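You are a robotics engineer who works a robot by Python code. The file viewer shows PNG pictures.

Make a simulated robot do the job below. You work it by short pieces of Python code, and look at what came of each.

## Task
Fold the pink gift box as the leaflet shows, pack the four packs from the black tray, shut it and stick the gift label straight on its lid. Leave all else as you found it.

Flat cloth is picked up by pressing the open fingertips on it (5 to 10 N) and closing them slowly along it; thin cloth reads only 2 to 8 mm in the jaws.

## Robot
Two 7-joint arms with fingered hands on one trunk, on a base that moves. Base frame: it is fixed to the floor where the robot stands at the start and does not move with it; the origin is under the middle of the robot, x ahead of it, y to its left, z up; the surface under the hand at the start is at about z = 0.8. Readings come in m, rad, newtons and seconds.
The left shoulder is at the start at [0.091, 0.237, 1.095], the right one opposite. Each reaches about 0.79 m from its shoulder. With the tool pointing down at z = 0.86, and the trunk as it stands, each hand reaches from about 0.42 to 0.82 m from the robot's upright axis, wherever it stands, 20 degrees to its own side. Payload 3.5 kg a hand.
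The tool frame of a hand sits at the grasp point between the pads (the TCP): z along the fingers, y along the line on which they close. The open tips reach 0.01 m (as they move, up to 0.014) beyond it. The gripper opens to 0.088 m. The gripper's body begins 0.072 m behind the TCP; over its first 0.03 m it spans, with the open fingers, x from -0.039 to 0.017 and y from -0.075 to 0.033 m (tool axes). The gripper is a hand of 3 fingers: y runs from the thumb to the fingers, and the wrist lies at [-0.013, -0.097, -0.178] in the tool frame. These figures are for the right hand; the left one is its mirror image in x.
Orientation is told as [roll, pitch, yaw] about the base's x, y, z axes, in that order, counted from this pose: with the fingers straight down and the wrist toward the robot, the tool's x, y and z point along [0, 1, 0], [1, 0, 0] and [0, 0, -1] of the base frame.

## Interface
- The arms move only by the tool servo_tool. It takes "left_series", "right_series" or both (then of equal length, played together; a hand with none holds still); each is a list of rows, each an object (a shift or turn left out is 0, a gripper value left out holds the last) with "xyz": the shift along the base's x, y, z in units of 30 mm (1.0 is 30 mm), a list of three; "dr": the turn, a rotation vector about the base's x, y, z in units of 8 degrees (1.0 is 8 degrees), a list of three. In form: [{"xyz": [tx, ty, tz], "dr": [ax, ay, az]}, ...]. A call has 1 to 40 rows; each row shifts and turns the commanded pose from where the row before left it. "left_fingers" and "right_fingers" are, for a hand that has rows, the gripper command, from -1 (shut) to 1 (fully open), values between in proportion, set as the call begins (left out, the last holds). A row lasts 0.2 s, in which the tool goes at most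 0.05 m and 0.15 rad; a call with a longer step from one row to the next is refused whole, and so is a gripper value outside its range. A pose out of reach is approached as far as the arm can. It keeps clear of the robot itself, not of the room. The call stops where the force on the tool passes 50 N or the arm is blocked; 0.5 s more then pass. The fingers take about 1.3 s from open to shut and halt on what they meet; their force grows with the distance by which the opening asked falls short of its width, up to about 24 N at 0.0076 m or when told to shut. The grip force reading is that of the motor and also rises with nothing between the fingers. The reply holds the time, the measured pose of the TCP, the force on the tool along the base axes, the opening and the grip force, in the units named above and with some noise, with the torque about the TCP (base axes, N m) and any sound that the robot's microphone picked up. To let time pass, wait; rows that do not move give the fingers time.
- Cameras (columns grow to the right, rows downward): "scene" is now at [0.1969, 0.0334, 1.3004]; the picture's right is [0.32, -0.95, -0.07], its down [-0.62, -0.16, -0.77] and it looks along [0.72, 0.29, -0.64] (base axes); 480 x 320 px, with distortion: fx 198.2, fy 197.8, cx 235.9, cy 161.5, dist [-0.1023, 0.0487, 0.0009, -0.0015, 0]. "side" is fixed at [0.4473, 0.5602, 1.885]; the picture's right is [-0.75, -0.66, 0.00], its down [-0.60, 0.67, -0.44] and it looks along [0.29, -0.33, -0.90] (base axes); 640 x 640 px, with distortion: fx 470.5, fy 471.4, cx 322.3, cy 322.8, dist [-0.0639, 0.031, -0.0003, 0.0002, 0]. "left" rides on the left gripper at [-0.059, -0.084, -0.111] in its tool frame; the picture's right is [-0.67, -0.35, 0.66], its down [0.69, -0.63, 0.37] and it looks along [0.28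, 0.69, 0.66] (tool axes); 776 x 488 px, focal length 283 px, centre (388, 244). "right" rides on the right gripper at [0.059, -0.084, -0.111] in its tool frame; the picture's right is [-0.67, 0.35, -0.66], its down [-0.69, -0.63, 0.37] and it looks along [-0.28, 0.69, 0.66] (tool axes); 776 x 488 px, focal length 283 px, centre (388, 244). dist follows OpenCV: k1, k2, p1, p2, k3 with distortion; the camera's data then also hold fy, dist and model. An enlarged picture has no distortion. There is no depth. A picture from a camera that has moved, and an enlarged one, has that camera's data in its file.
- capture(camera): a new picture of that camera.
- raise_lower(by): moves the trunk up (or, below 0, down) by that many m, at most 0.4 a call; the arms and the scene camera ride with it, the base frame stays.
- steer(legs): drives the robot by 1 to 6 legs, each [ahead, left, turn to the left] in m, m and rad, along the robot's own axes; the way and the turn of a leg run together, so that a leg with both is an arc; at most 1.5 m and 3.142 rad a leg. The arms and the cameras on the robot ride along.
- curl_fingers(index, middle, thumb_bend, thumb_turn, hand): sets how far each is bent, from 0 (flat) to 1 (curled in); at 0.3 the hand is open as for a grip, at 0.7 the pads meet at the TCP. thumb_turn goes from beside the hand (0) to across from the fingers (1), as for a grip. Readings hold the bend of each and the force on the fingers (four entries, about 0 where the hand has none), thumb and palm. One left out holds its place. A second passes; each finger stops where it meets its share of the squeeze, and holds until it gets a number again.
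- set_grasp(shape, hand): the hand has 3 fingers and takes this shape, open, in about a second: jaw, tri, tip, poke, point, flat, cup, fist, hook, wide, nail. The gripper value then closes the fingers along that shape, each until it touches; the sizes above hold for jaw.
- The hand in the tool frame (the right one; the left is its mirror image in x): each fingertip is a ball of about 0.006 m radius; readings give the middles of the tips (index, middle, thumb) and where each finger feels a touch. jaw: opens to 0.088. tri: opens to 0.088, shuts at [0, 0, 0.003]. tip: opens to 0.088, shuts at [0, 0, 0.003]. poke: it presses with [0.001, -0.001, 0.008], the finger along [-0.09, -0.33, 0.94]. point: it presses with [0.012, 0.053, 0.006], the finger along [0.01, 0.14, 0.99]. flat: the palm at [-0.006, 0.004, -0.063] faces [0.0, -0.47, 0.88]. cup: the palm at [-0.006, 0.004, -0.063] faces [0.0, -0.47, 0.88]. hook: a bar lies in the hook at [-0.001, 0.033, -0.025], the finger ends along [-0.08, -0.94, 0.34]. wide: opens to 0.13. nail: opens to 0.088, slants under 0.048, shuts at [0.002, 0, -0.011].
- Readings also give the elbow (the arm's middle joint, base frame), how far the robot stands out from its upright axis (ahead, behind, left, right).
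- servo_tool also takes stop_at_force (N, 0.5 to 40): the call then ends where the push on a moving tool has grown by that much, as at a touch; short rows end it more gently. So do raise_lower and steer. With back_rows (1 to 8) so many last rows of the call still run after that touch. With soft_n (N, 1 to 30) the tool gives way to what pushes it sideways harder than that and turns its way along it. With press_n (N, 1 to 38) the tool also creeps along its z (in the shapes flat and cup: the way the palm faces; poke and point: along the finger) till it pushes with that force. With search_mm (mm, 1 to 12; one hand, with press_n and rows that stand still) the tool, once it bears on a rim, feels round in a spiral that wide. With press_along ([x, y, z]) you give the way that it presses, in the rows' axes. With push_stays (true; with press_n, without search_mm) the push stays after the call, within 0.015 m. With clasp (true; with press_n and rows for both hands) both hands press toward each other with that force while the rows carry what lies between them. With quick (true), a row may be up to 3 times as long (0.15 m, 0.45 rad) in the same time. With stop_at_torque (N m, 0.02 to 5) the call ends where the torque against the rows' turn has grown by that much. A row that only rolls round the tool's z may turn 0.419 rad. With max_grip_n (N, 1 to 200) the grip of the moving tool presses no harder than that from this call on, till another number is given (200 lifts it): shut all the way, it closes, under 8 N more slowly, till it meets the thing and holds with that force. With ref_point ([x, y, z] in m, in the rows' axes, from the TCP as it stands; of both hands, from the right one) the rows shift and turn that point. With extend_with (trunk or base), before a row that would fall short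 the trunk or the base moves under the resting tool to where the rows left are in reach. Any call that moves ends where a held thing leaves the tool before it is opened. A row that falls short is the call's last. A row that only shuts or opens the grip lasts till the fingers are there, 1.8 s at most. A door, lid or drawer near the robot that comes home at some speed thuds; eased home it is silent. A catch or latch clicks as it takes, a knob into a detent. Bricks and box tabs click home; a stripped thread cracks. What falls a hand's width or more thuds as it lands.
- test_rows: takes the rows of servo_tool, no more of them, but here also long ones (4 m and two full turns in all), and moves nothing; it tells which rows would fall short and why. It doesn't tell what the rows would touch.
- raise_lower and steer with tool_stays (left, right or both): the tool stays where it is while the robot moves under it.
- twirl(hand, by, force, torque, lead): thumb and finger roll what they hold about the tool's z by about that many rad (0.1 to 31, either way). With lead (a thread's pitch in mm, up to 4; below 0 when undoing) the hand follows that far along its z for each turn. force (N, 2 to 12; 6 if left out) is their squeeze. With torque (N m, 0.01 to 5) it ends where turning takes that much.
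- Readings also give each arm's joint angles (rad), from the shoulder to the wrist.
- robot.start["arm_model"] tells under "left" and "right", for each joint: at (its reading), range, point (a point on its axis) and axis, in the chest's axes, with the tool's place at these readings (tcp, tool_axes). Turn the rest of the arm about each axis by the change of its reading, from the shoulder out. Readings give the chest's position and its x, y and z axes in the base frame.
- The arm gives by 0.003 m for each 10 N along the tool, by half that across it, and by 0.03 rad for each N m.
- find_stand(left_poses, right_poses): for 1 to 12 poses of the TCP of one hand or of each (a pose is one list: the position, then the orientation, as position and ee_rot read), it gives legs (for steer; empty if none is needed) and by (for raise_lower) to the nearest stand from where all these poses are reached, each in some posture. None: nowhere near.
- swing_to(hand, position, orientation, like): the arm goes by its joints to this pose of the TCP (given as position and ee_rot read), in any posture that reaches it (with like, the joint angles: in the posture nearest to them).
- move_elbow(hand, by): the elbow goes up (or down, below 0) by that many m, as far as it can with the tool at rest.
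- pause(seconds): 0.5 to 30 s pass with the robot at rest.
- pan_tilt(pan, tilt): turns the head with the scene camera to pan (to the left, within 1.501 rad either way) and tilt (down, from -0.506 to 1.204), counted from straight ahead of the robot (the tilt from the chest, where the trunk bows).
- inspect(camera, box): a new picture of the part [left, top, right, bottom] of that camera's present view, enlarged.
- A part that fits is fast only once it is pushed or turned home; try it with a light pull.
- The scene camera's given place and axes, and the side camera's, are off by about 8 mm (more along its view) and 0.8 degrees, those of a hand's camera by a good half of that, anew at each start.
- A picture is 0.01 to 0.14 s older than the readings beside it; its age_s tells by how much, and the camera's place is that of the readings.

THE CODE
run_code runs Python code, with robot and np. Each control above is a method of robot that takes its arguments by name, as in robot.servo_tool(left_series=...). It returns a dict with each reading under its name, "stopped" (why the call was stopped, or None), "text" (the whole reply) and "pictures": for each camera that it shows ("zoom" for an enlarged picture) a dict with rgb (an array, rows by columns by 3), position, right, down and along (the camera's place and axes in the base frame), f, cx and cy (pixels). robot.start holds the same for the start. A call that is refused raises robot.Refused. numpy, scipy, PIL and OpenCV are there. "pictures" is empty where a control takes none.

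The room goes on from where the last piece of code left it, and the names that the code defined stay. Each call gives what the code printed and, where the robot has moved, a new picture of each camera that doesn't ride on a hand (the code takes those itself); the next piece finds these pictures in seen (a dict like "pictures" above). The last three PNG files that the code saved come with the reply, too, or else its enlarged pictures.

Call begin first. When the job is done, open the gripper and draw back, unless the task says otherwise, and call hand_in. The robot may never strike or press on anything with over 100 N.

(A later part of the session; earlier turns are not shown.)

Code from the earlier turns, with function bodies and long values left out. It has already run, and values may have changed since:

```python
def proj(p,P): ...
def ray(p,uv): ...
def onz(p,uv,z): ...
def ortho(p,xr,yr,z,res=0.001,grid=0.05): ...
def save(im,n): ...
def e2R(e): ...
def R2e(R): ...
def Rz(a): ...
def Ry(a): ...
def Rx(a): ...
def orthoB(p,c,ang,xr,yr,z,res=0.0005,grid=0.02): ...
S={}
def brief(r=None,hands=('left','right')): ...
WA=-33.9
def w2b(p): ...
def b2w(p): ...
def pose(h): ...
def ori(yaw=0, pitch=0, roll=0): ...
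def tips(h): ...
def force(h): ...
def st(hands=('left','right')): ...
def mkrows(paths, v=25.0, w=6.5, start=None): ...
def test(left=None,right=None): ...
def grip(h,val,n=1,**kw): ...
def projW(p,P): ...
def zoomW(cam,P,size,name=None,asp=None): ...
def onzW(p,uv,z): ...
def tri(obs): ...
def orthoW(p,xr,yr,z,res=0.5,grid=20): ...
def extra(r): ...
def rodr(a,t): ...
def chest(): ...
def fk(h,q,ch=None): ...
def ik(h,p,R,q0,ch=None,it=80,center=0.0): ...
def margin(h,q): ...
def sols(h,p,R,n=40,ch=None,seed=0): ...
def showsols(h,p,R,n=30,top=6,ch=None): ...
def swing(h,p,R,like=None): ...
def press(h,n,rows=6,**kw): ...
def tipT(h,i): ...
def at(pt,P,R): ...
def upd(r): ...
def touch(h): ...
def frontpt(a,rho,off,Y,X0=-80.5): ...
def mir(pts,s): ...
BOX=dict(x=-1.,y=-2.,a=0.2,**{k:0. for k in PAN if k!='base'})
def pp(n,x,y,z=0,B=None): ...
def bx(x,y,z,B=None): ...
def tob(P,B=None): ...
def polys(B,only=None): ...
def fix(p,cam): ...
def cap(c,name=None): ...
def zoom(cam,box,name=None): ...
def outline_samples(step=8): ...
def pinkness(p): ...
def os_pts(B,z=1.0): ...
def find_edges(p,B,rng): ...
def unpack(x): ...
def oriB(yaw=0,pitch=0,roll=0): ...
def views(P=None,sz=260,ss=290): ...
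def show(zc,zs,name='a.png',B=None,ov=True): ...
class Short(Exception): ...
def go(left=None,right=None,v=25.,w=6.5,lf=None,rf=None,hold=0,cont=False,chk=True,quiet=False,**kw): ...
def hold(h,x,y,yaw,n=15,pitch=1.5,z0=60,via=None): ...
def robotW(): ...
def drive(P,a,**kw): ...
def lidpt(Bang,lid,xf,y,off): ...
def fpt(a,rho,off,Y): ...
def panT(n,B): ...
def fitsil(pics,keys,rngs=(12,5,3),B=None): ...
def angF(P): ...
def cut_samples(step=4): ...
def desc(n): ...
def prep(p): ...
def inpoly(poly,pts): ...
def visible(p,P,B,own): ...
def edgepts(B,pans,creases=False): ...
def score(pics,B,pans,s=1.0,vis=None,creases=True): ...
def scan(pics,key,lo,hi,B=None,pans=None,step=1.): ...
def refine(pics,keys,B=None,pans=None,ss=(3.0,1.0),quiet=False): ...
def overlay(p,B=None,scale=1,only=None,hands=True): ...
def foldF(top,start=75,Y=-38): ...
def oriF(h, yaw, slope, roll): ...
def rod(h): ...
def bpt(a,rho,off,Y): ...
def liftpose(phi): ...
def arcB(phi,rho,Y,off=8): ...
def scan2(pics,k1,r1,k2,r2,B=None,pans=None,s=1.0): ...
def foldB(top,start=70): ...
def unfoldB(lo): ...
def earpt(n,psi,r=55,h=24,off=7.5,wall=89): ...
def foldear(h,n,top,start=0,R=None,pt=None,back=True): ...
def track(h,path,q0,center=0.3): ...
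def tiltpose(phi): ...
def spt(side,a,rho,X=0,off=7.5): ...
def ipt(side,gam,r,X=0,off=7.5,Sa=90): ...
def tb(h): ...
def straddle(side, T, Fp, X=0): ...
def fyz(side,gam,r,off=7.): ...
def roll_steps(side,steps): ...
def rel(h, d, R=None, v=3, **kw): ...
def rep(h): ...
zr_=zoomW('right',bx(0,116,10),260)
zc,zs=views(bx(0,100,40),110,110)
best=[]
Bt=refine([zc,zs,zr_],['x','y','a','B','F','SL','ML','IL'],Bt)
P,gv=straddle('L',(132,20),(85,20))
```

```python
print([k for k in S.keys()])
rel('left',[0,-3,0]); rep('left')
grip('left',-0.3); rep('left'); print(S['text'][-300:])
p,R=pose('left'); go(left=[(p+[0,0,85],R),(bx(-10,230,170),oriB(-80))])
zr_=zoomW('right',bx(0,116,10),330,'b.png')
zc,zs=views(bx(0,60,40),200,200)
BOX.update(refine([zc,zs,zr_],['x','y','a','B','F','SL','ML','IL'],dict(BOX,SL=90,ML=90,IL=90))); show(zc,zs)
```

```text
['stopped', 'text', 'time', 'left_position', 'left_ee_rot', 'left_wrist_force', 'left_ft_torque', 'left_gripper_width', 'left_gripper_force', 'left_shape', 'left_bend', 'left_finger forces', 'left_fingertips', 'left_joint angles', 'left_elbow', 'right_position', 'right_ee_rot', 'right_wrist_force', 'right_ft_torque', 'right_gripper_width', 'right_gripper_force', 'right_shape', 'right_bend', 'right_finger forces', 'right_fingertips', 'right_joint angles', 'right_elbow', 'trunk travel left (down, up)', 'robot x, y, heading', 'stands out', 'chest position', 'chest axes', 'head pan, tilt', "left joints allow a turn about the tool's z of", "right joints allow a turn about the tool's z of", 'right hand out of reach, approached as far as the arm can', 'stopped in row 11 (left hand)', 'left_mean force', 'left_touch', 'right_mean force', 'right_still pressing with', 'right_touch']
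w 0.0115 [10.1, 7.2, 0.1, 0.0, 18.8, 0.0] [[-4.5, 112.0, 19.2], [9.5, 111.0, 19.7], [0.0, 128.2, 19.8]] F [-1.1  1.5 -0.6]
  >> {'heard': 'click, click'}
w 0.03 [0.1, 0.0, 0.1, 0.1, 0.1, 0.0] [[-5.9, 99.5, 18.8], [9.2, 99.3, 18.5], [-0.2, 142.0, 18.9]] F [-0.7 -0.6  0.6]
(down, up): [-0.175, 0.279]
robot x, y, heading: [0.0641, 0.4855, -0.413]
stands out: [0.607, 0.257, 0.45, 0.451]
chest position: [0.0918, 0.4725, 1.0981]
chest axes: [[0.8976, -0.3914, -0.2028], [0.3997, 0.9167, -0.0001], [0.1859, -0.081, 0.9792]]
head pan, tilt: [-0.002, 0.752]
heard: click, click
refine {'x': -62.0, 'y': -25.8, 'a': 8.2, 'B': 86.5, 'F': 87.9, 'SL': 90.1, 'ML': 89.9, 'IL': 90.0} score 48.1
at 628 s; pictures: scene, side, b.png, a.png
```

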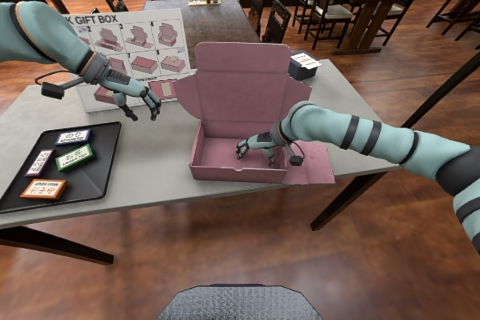

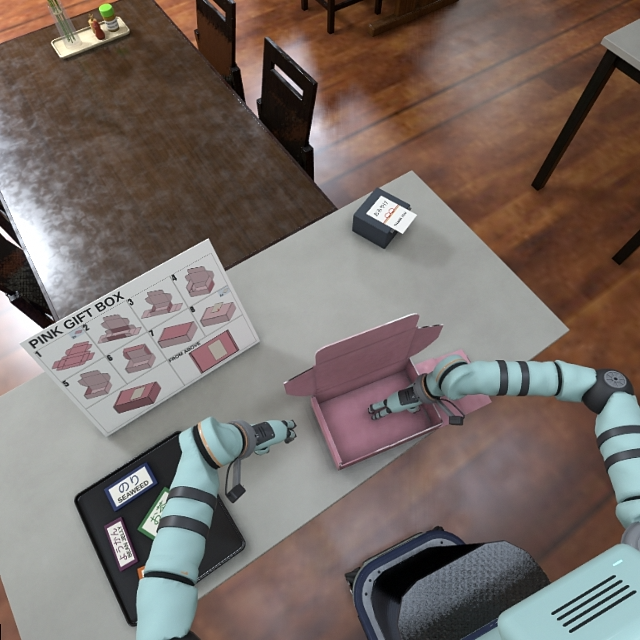

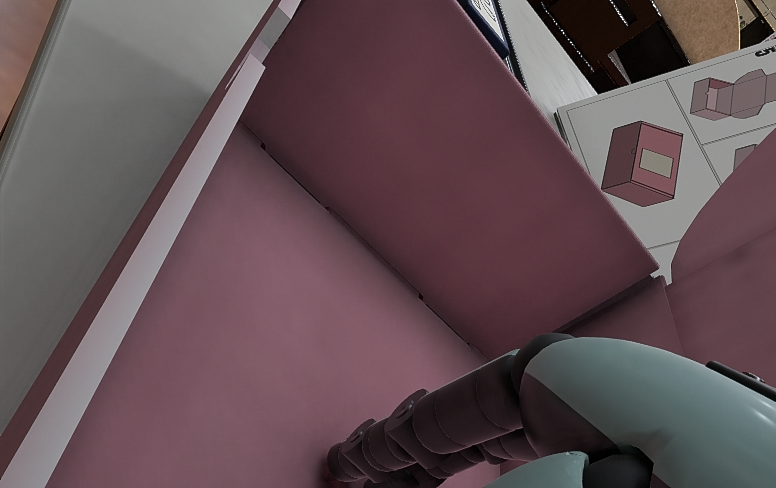

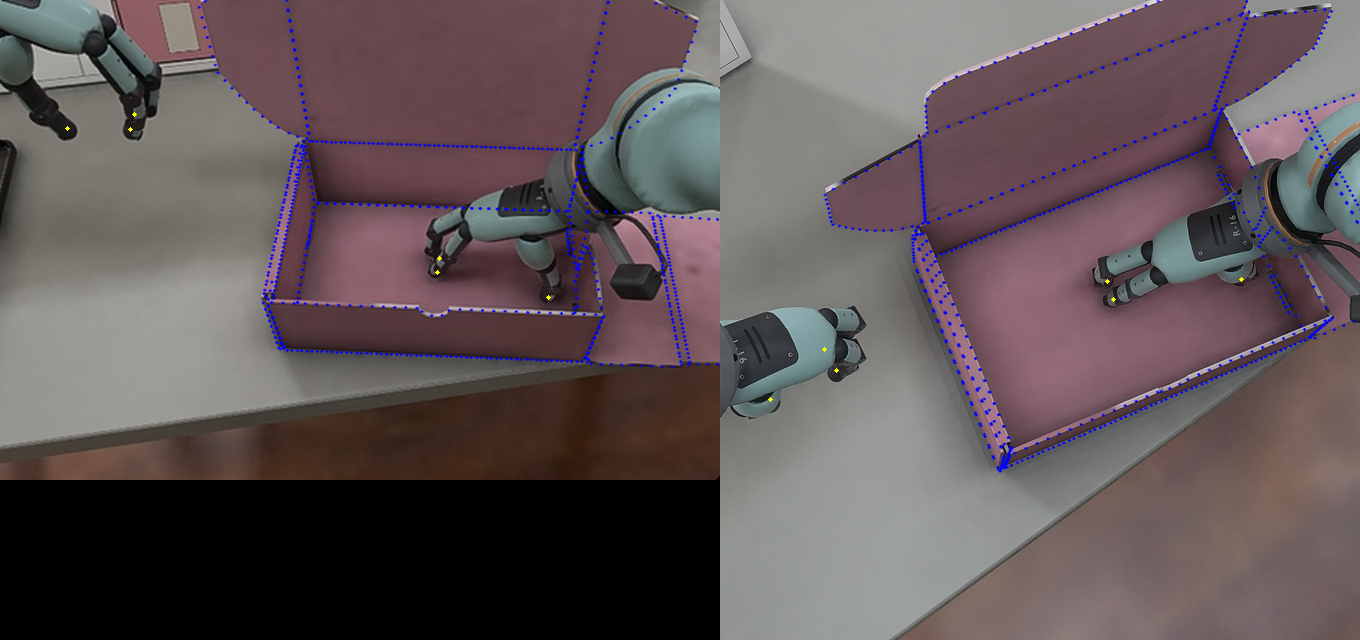

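```python
p,R=pose('right')
go(right=[(p+[0,0,110],R),(bx(-60,-200,170),oriB(70)),(bx(-110,-300,230),oriB(70))])
go(left=[(bx(-10,48,140),oriB(-75,1.5))],lf=1)
hold('left',-10,48,-75,n=22,z0=90)
rod('right'); upd(robot.curl_fingers(index=0.0,middle=0.0,hand='right'))
Ps=bx(-110,-300,230); Rs=oriB(70,0)
q,ok=ik('right',Ps,Rs,[1.1,1.2,-1.2,1.8,-0.8,1.5,1.6],center=0.3); print(S['right_joint angles'],q,ok,fk('right',q)[2][3])
swing('right',Ps,Rs,q); st(); print(S['right_joint angles'],S['right_fingertips'])
zc,zs=views(bx(0,-90,40),260,300); hl=cap('left')
Bt=scan([zc,zs,hl],'eFR',70,110); Bt=scan([zc,zs,hl],'eBR',70,110,B=Bt)
BOX.update(refine([zc,zs,hl],['x','y','a','B','F','eFR','eBR','SR'],Bt)); show(zc,zs)
save(orthoB(zs,w2b([BOX['x'],BOX['y'],0]),WA+BOX['a'],(-0.14,0.0),(-0.32,-0.1),0.801,0.00035),'b.png')
```

```text
!! right off by 8.5 mm 0.2 deg [1.201, 1.915, -0.836, 2.089, 2.677, -1.225, -0.398]
t 641.0 stopped: None
  left jaw p [-77.1  20.7  10.6] rpy [  0.6  -2.2 -66.7] F [-2.1  4.6 19.5] w 0.0812 ff [0.0, 12.2, 0.0, 0.0, 8.1, 0.0]
     tips [[-63.2, -25.7, 10.3], [-49.2, -21.6, 8.7], [-97.3, 68.0, 7.7]]
[[0.0091, 0.0761, -0.0135], [-0.0093, 0.0887, -0.0162], [0.0046, -0.0035, -0.0338]]
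[1.201, 1.902, -0.836, 2.082, 2.672, -1.229, -0.393] [ 1.373  1.893 -0.992  2.065 -1.158  1.256  2.065] True [-363.89  -609.291  395.562]
t 652.6 stopped: None
  left jaw p [-77.3  20.7  10.1] rpy [  0.5  -1.7 -66.9] F [-1.9  2.5 21. ] w 0.0791 ff [0.1, 10.6, 0.0, 0.0, 10.8, 0.0]
     tips [[-63.6, -25.8, 9.3], [-49.1, -21.8, 9.3], [-97.0, 66.9, 7.4]]
  right fingers p [-126.7 -339.8  230. ] rpy [ 0.1 -0.1 78.2] F [0.4 0.1 0.2] w 0.0697 ff [0.0, 0.0, 0.1, 0.1, 0.0, 0.0]
     tips [[-119.9, -258.4, 251.3], [-99.4, -254.9, 246.4], [-131.9, -342.4, 263.8]]
[1.361, 1.904, -0.981, 2.073, -1.148, 1.25, 2.065] [[0.01, 0.0812, -0.0211], [-0.0093, 0.0887, -0.0162], [0.0046, -0.0035, -0.0338]]
scan eFR [(90.0, 1.38)]
scan eBR [(89.0, 1.54)]
refine {'x': -61.7, 'y': -26.5, 'a': 8.0, 'B': 86.4, 'F': 87.0, 'eFR': 91.3, 'eBR': 90.0, 'SR': 1.0} score 64.3
at 653 s; pictures: scene, side, a.png, b.png
```

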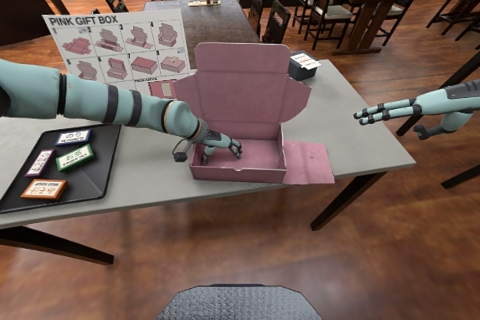

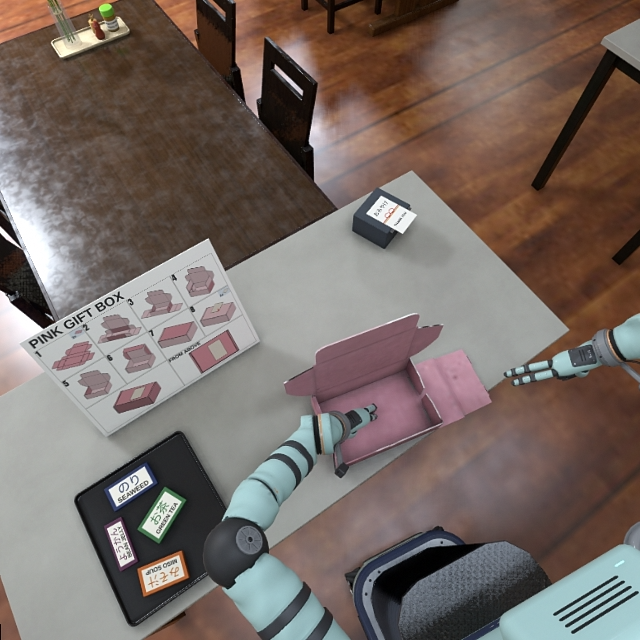

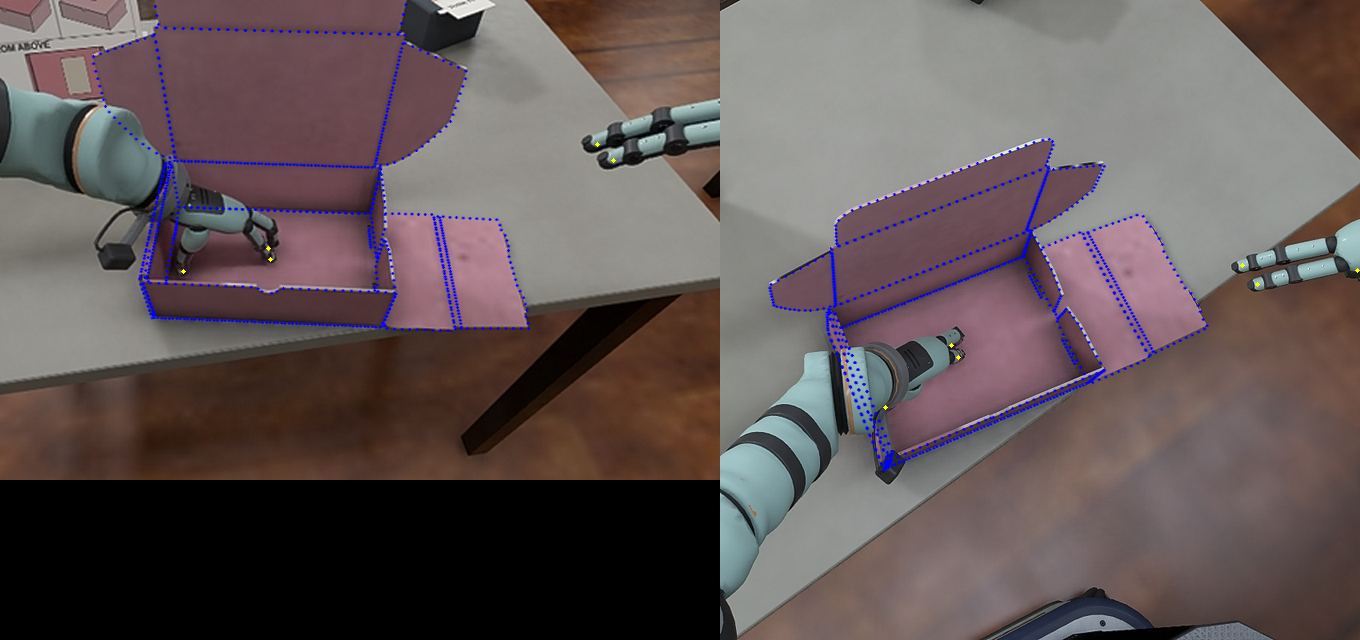

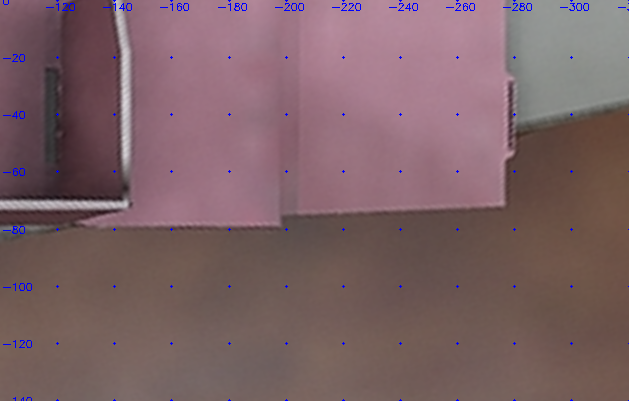

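```python
idx=tipT('right',0); mid=tipT('right',1)
RA=oriF('right',86,12,90); RB=oriF('right',88,19,90)
go(right=[at(idx,bx(-110,-290,120),oriF('right',80,20,50)),at(idx,bx(-100,-285,30),RA),at(idx,bx(-95,-270,-20),RA)])
go(right=at(idx,bx(-67,-256,-20),RA),v=6); rep('right')
go(right=[at(idx,bx(-67,-256,0),RA),at(idx,bx(-66,-254,25),RA)],v=5); rep('right'); print(tb('right'))
zc,zs=views(bx(0,-130,40),200,220); show(zc,zs,ov=False)
```

```text
w 0.0697 [0.0, 0.0, 0.1, 0.0, 0.0, 0.0] [[-67.3, -253.5, -21.3], [-65.6, -248.9, -42.0], [-120.3, -320.4, -11.9]] F [0.7 0.3 0.5]
w 0.0709 [0.5, 0.0, 0.0, 0.0, 0.0, 0.0] [[-64.0, -257.1, 25.7], [-63.8, -251.3, 5.6], [-119.1, -322.3, 35.8]] F [-0.2 -0.7  0.2]
[[-63.0, -255.0, 30.0], None, None]
at 665 s; pictures: scene, side, a.png
```

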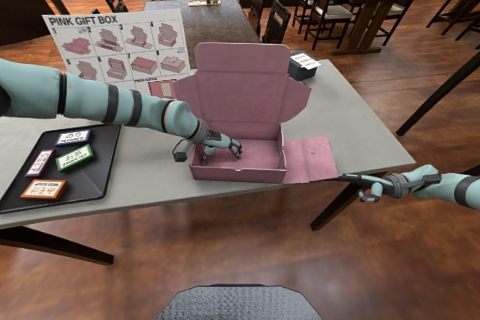

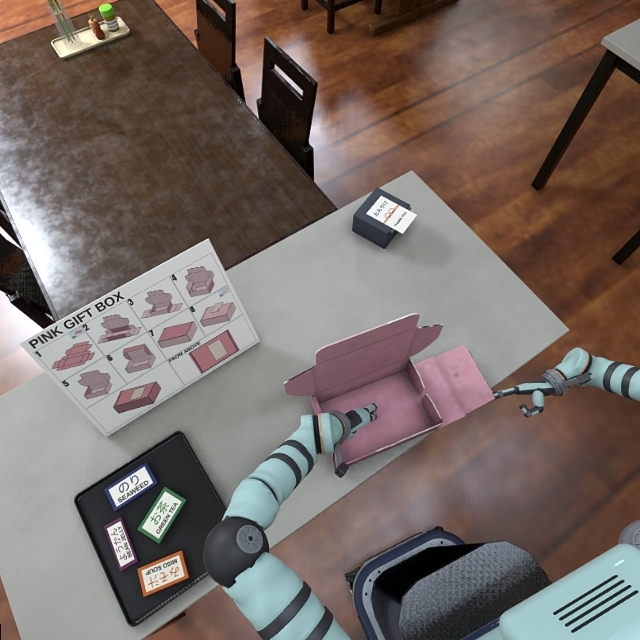

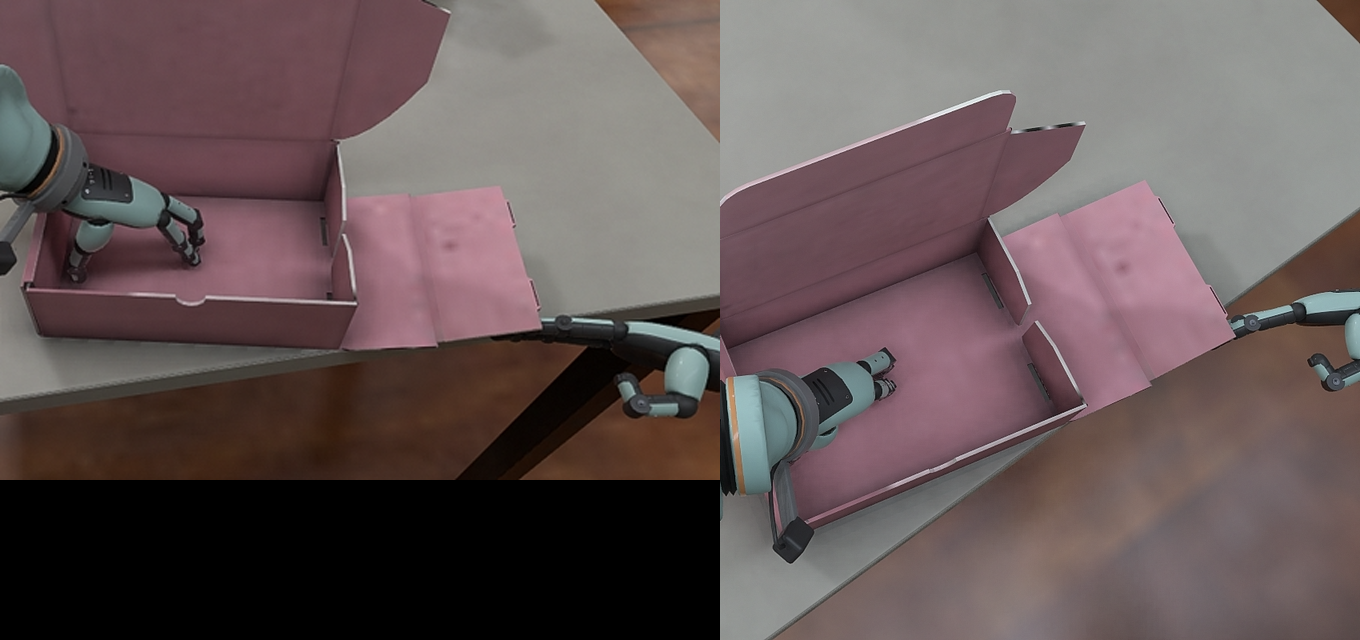

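```python
go(right=[at(idx,spt('R',20,126,-58),RA),at(idx,spt('R',30,122,-42),RB)]+[at(idx,spt('R',a,r_,X),RB) for a,r_,X in ((42,122,-28),(55,124,-15),(68,126,-8),(80,128,-4),(88,130,0))],v=9); print(tb('right'),S['right_finger forces'])
for gam,sl,r_ in ((15,19,40),(30,19,40),(45,20,41),(60,22,44),(75,25,47),(90,28,50),(105,36,52),(120,48,52)):
    go(right=at(mid,ipt('R',gam,r_),oriF('right',88,sl,90)),v=6,w=3); print(gam,tb('right'),S['right_finger forces'])
    if max(S['right_finger forces'])>6: break
zc,zs=views(bx(0,-90,60),200,200); show(zc,zs,ov=False); cap('left','b.png')
```

```text
[None, [10.0, -128.0, 113.0], None] [0.0, 0.8, 0.0, 0.0, 0.0, 0.0]
15 [None, [10.0, -117.0, 113.0], None] [0.0, 1.1, 0.0, 0.1, 0.0, 0.1]
30 [None, [11.0, -111.0, 108.0], None] [0.0, 3.5, 0.0, 0.0, 0.0, 0.0]
45 [None, [17.0, -100.0, 105.0], None] [0.0, 3.9, 0.1, 0.0, 0.0, 0.0]
60 [None, [15.0, -85.0, 100.0], None] [0.1, 3.1, 0.0, 0.0, 0.0, 0.1]
75 [None, [11.0, -76.0, 89.0], None] [0.0, 2.6, 0.0, 0.1, 0.0, 0.0]
90 [None, [13.0, -71.0, 78.0], None] [0.0, 2.3, 0.0, 0.1, 0.1, 0.0]
105 [None, [13.0, -72.0, 61.0], None] [0.0, 1.8, 0.1, 0.0, 0.0, 0.0]
120 [None, [8.0, -71.0, 52.0], None] [0.0, 1.3, 0.1, 0.0, 0.1, 0.0]
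at 685 s; pictures: scene, side, a.png, b.png
```

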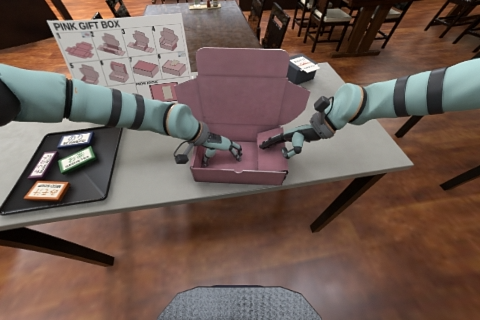

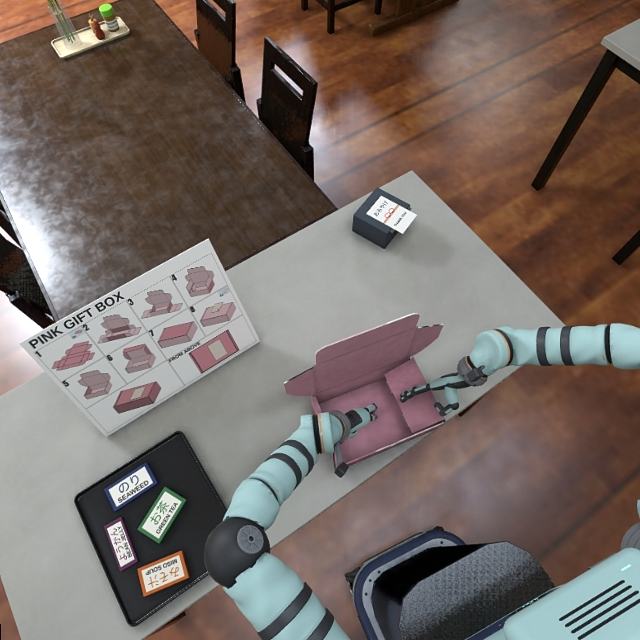

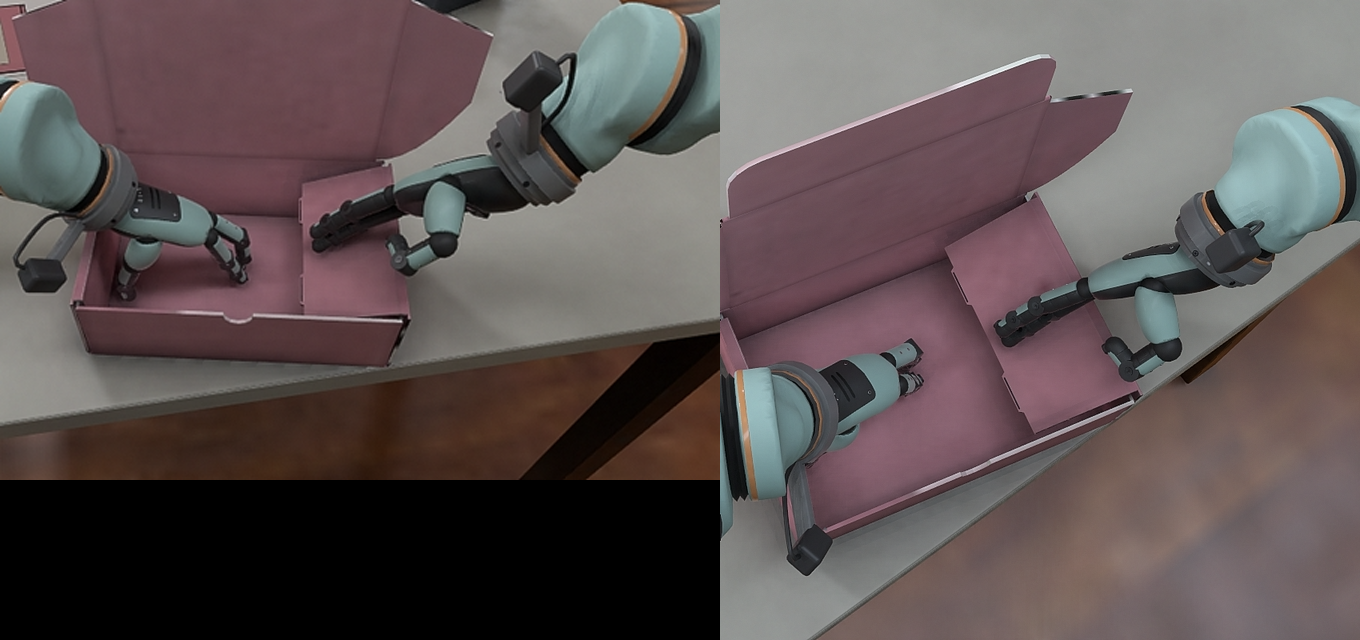

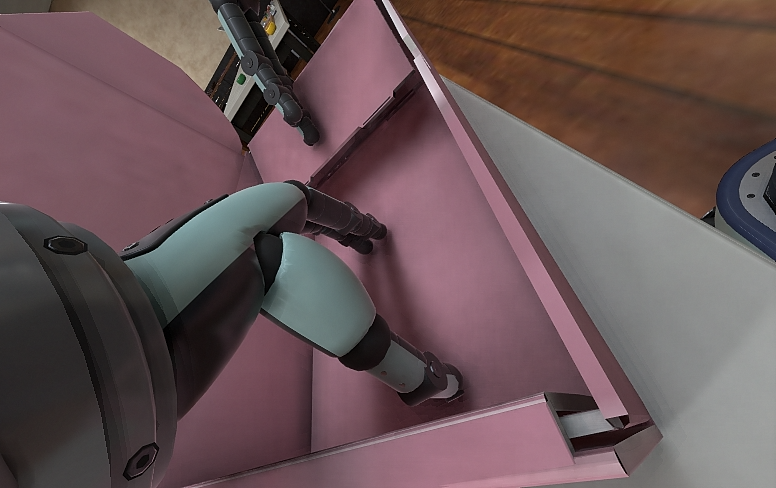

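```python
go(right=[at(mid,bx(0,-72,90),oriF('right',88,40,90)),at(mid,bx(0,-95,135),oriF('right',88,32,90)),at(mid,bx(-5,-120,185),oriF('right',85,30,45)),(bx(-10,-170,200),oriB(88,10))],v=15)
upd(robot.set_grasp(shape='jaw',hand='right'))
zc,zs=views(bx(0,-90,60),200,200); hl=cap('left')
best=[]
for s_ in range(56,84,3):
    for g_ in range(66,105,4): best.append((score([zc,zs,hl],dict(BOX,SR=s_,MR=g_/2,IR=g_/2),['SR','MR','IR']),s_,g_))
best.sort(reverse=True); print(best[:3])
Bt=dict(BOX,SR=best[0][1],MR=best[0][2]/2,IR=best[0][2]/2); BOX.update(refine([zc,zs,hl],['x','y','a','B','F','SR','MR','IR'],Bt))
assert 60<BOX['SR']<78
P,gv=straddle('R',(167,48),(92,114))
go(right=[(P[0]+bx(0,-25,50)-bx(0,0,0),P[1]),P],rf=1,v=15)
roll_steps('R',[((150,53),(82,106)),((140,57),(74,97)),((132,58),fyz('R',88,50)),((131,56),fyz('R',105,52)),((131,48),fyz('R',120,55)),((131,38),fyz('R',135,58)),((132,27),fyz('R',148,60)),((132,21),fyz('R',156,61))])
zc,zs=views(bx(0,-90,60),200,200); show(zc,zs,ov=False); cap('left','b.png')
```

```text
[(np.float64(0.921910444287882), 65, 86), (np.float64(0.8796585201618768), 68, 82), (np.float64(0.8533873692449971), 65, 90)]
refine {'x': -61.3, 'y': -26.5, 'a': 7.9, 'B': 86.5, 'F': 87.0, 'SR': 66.5, 'MR': 41.5, 'IR': 41.2} score 57.1
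[150  53] [ 82 106] 0.68 w 0.0758 [0.2, 0.0, 0.0, 0.1, 0.5, 0.0] [[-4.0, -85.0, 103.0], [9.0, -84.0, 105.0], [1.0, -151.0, 53.0]] [ 0.1 -0.4  0.4]
STOP: stopped in row 4 (right hand): the held thing left the tool; the commanded pose is now the measured one
Traceback (most recent call last):
  File "code91", line 13, in <module>
    roll_steps('R',[((150,53),(82,106)),((140,57),(74,97)),((132,58),fyz('R',88,50)),((131,56),fyz('R',105,52)),((131,48),fyz('R',120,55)),((131,38),fyz('R',135,58)),((132,27),fyz('R',148,60)),((132,21),fyz('R',156,61))])
    ~~~~~~~~~~^^^^^^^^^^^^^^^^^^^^^^^^^^^^^^^^^^^^^^^^^^^^^^^^^^^^^^^^^^^^^^^^^^^^^^^^^^^^^^^^^^^^^^^^^^^^^^^^^^^^^^^^^^^^^^^^^^^^^^^^^^^^^^^^^^^^^^^^^^^^^^^^^^^^^^^^^^^^^^^^^^^^^^^^^^^^^^^^^^^^^^^^^^^^^^^^^^^^^^^^^^^^^^^
  File "code81", line 14, in roll_steps
    go(**{h:P,h[0]+'f':gv},v=5,w=3,hold=1)
    ~~^^^^^^^^^^^^^^^^^^^^^^^^^^^^^^^^^^^^
  File "code29", line 27, in go
    if 'stop_at_force' not in kw and 'stop_at_torque' not in kw: raise Short(r['stopped'])
                                                                 ^^^^^^^^^^^^^^^^^^^^^^^^^
Short: stopped in row 4 (right hand): the held thing left the tool; the commanded pose is now the measured one
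at 700 s; pictures: scene, side, 817_zoom.png, 819_zoom.png
```

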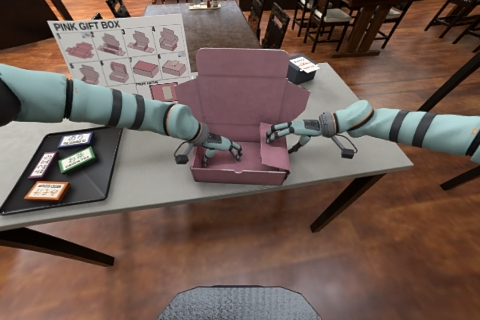

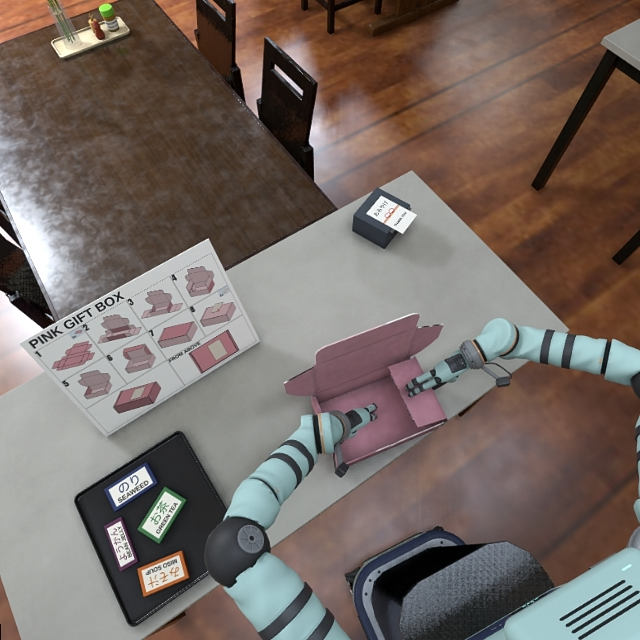

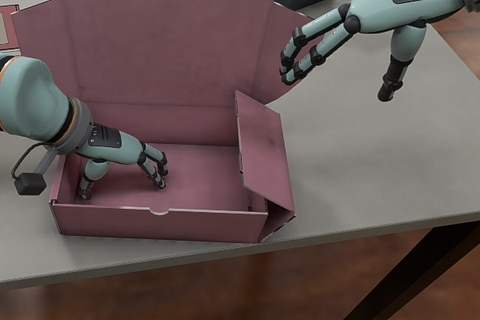

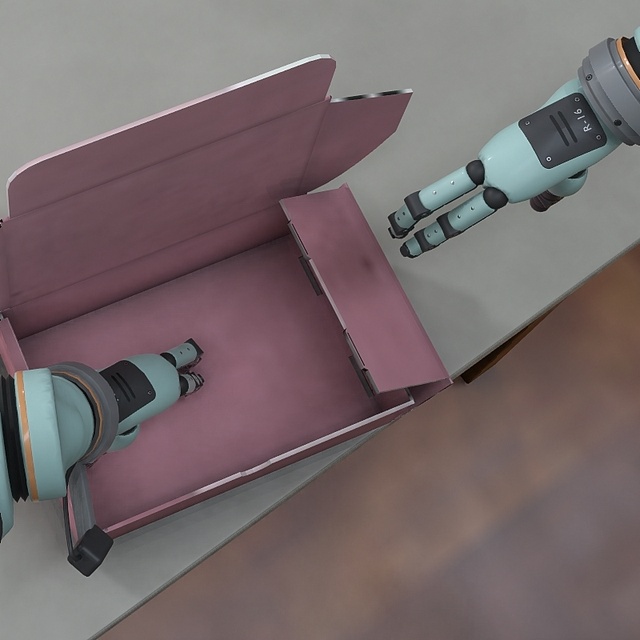

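```python
def roll_steps(side,steps):
    h='left' if side=='L' else 'right'
    for T,Fp in steps:
        P,gv=straddle(side,T,Fp)
        for k in range(3):
            try:
                go(**{h:P,h[0]+'f':gv},v=5,w=3,hold=1); break
            except Short as e:
                if 'held thing' not in str(e): raise
        print(np.round(T),np.round(Fp),round(gv,2),'w',S[h+'_gripper_width'],S[h+'_finger forces'],[tob(t).round(0).tolist() for t in tips(h)],force(h).round(1))
        if max(S[h+'_finger forces'])>14: print('high force'); break
rep('right')
roll_steps('R',[((132,58),fyz('R',88,50)),((131,56),fyz('R',105,52)),((131,48),fyz('R',120,55)),((131,38),fyz('R',135,58)),((132,27),fyz('R',148,60)),((132,21),fyz('R',156,61))])
zc,zs=views(bx(0,-90,60),200,200); show(zc,zs,ov=False); cap('left','b.png')
```

```text
w 0.0661 [0.0, 0.3, 0.1, 0.0, 0.0, 0.1] [[-4.7, -77.7, 98.0], [8.8, -77.1, 99.3], [1.3, -146.8, 56.3]] F [ 0.1 -0.3  0.1]
[132  58] [69. 89.] 0.31 w 0.0506 [0.7, 0.0, 0.0, 0.1, 2.8, 0.1] [[-5.0, -75.0, 84.0], [10.0, -74.0, 87.0], [-0.0, -130.0, 59.0]] [ 0.5 -2.8 -0.1]
[131  56] [66. 73.] 0.24 w 0.0523 [0.6, 0.3, 0.1, 0.1, 3.9, 0.1] [[-4.0, -68.0, 71.0], [10.0, -67.0, 73.0], [0.0, -131.0, 56.0]] [-0.3 -3.6  1.8]
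[131  48] [66. 57.] 0.2 w 0.0537 [0.5, 0.7, 0.0, 0.0, 1.0, 0.0] [[-6.0, -66.0, 56.0], [9.0, -65.0, 57.0], [-0.0, -132.0, 47.0]] [ 1.  -0.9  1.3]
[131  38] [71. 42.] 0.08 w 0.044 [1.0, 0.8, 0.0, 0.0, 3.4, 0.1] [[-5.0, -74.0, 41.0], [10.0, -73.0, 42.0], [1.0, -130.0, 38.0]] [-0.1 -2.4  4.4]
[132  27] [79. 30.] -0.08 w 0.0374 [1.2, 0.4, 0.0, 0.0, 1.9, 0.0] [[-5.0, -81.0, 31.0], [9.0, -80.0, 31.0], [-1.0, -131.0, 28.0]] [ 0.6 -2.1  3.6]
[132  21] [85. 24.] -0.22 w 0.0301 [1.3, 0.3, 0.1, 0.0, 3.9, 0.0] [[-4.0, -93.0, 24.0], [10.0, -92.0, 24.0], [1.0, -132.0, 23.0]] [ 0.5 -2.   4.9]
at 712 s; pictures: scene, side, a.png, b.png
```

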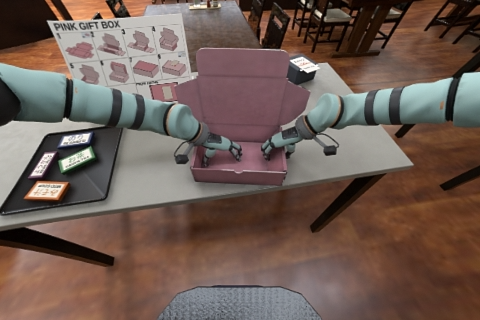

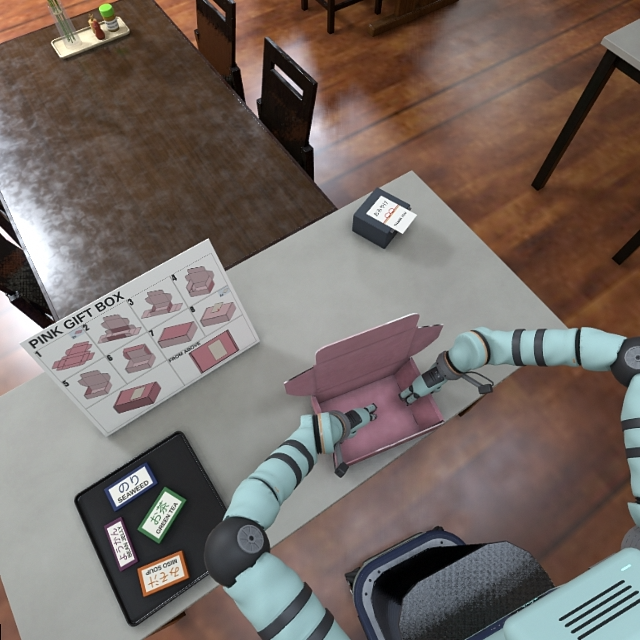

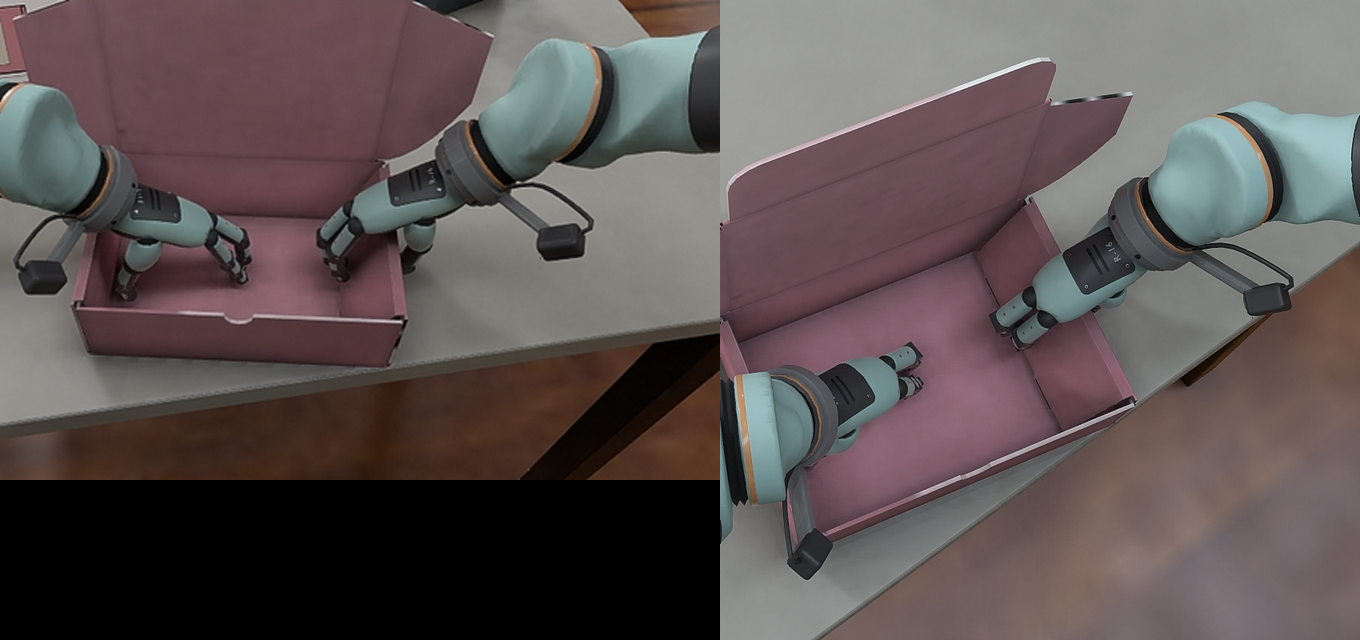

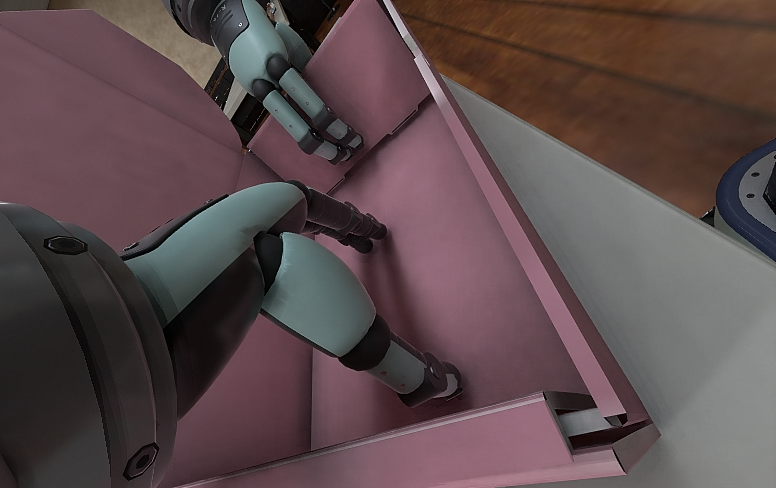

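```python
roll_steps('R',[((131,19),(89,19))])
rel('right',[0,-3,0],right_fingers=-1,hold=3,max_grip_n=200); rep('right')
for i in range(7):
    r=rel('right',[0,-2,0],hold=2); rep('right')
    if (S['right_gripper_width']<0.0125 and (Rz(BOX['a']).T@force('right'))[1]>-2) or (Rz(BOX['a']).T@force('right'))[1]>11: break
zoomW('left',bx(0,-116,10),260,'b.png')
```

```text
[131  19] [89 19] -0.33 w 0.0291 [1.2, 0.1, 0.1, 0.0, 4.7, 0.0] [[-6.0, -93.0, 19.0], [8.0, -91.0, 20.0], [-1.0, -132.0, 20.0]] [-0.1 -3.8  4.4]
w 0.022 [11.2, 4.2, 0.0, 0.0, 21.1, 0.0] [[-5.4, -97.2, 19.5], [9.2, -96.8, 19.0], [-0.1, -128.7, 19.0]] F [ 1.  -4.8  2.6]
w 0.0209 [10.8, 4.1, 0.0, 0.0, 19.7, 0.0] [[-5.1, -100.7, 18.7], [9.5, -99.6, 18.3], [-1.3, -129.5, 18.5]] F [ 0.6 -4.4  0.1]
w 0.02 [10.9, 4.1, 0.1, 0.0, 18.4, 0.0] [[-6.1, -100.9, 19.4], [8.5, -99.7, 19.0], [-1.8, -128.9, 18.9]] F [ 0.5 -3.7  0.7]
w 0.0152 [9.2, 3.2, 0.0, 0.0, 18.0, 0.0] [[-5.3, -109.8, 16.6], [8.6, -109.0, 16.6], [-0.6, -130.6, 17.6]] F [-0.1 -5.4 -0.2]
  >> {'heard': 'click, click'}
w 0.0088 [9.8, 4.2, 0.1, 0.0, 20.3, 0.0] [[-7.9, -113.6, 17.2], [7.0, -113.4, 18.0], [-1.5, -129.3, 19.1]] F [-0.8 -6.8 -0.3]
w 0.0089 [12.1, 5.4, 0.0, 0.0, 19.4, 0.1] [[-5.4, -113.0, 17.1], [6.8, -113.8, 17.7], [-1.7, -129.7, 18.8]] F [-0.4 -1.2  0.9]
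at 722 s; pictures: scene, side, b.png
```

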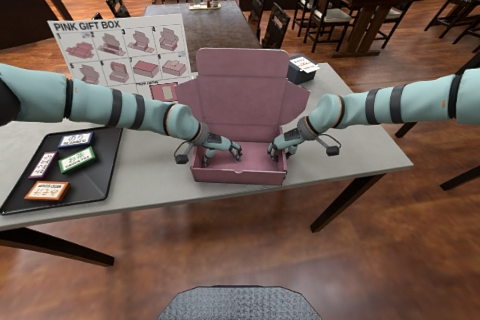

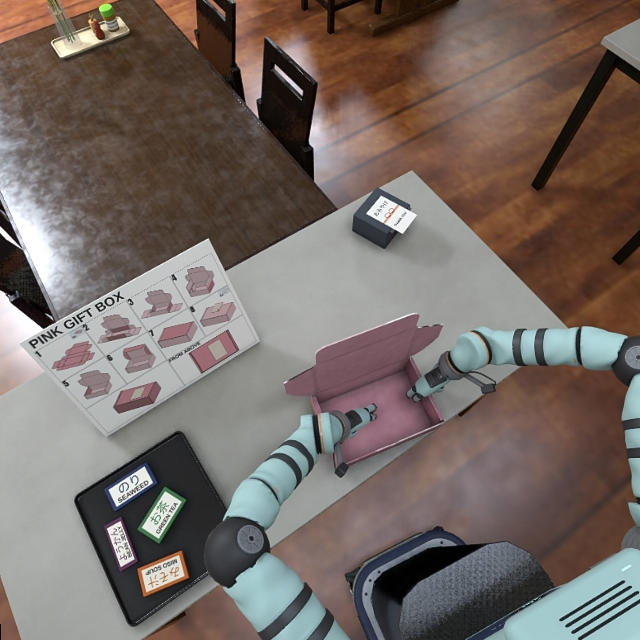

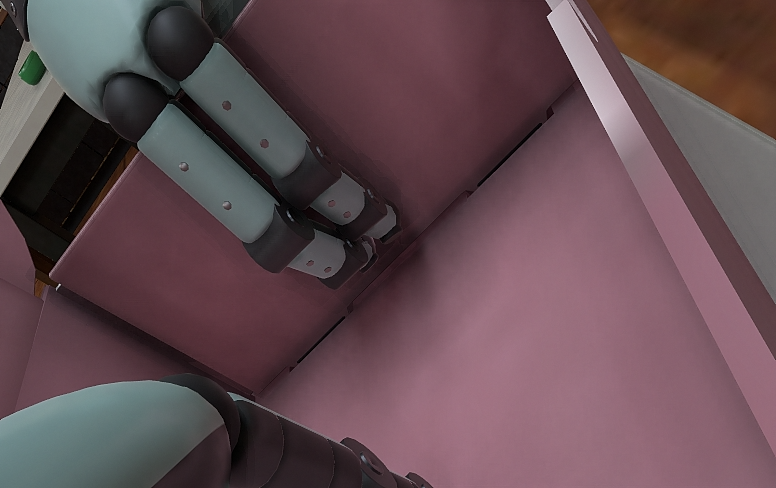

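```python
grip('right',-0.3); rep('right')
p,R=pose('right'); go(right=[(p+[0,0,85],R),(bx(-30,-260,170),oriB(70))])
zl_=zoomW('left',bx(0,-116,10),330,'b.png')
p,R=pose('left'); go(left=[(p+[0,0,110],R),(bx(-80,200,200),oriB(-60))])
zc,zs=views(bx(0,0,60),240,240)
BOX.update(refine([zc,zs,zl_],['x','y','a','B','F','SR','MR','IR','lid','WR','WL'],dict(BOX,SR=90,MR=90,IR=90))); show(zc,zs)
ts=zoom('side',[65,425,255,630],'c.png')
```

```text
>> {'heard': 'click, click'}
w 0.0309 [0.1, 0.0, 0.0, 0.0, 0.1, 0.0] [[-7.3, -100.6, 17.2], [6.9, -100.4, 17.5], [-1.5, -143.3, 18.2]] F [-0.6  0.6 -0.5]
  !! left off by 9.9 mm 0.5 deg [2.382, 1.524, -2.225, 2.096, -1.08, 0.695, 2.47]
refine {'x': -60.3, 'y': -25.8, 'a': 7.9, 'B': 86.9, 'F': 87.5, 'SR': 88.8, 'MR': 89.4, 'IR': 90.5, 'lid': 1.0, 'WR': 5.2, 'WL': 1.3} score 55.5
at 733 s; pictures: scene, side, b.png, a.png, c.png
```

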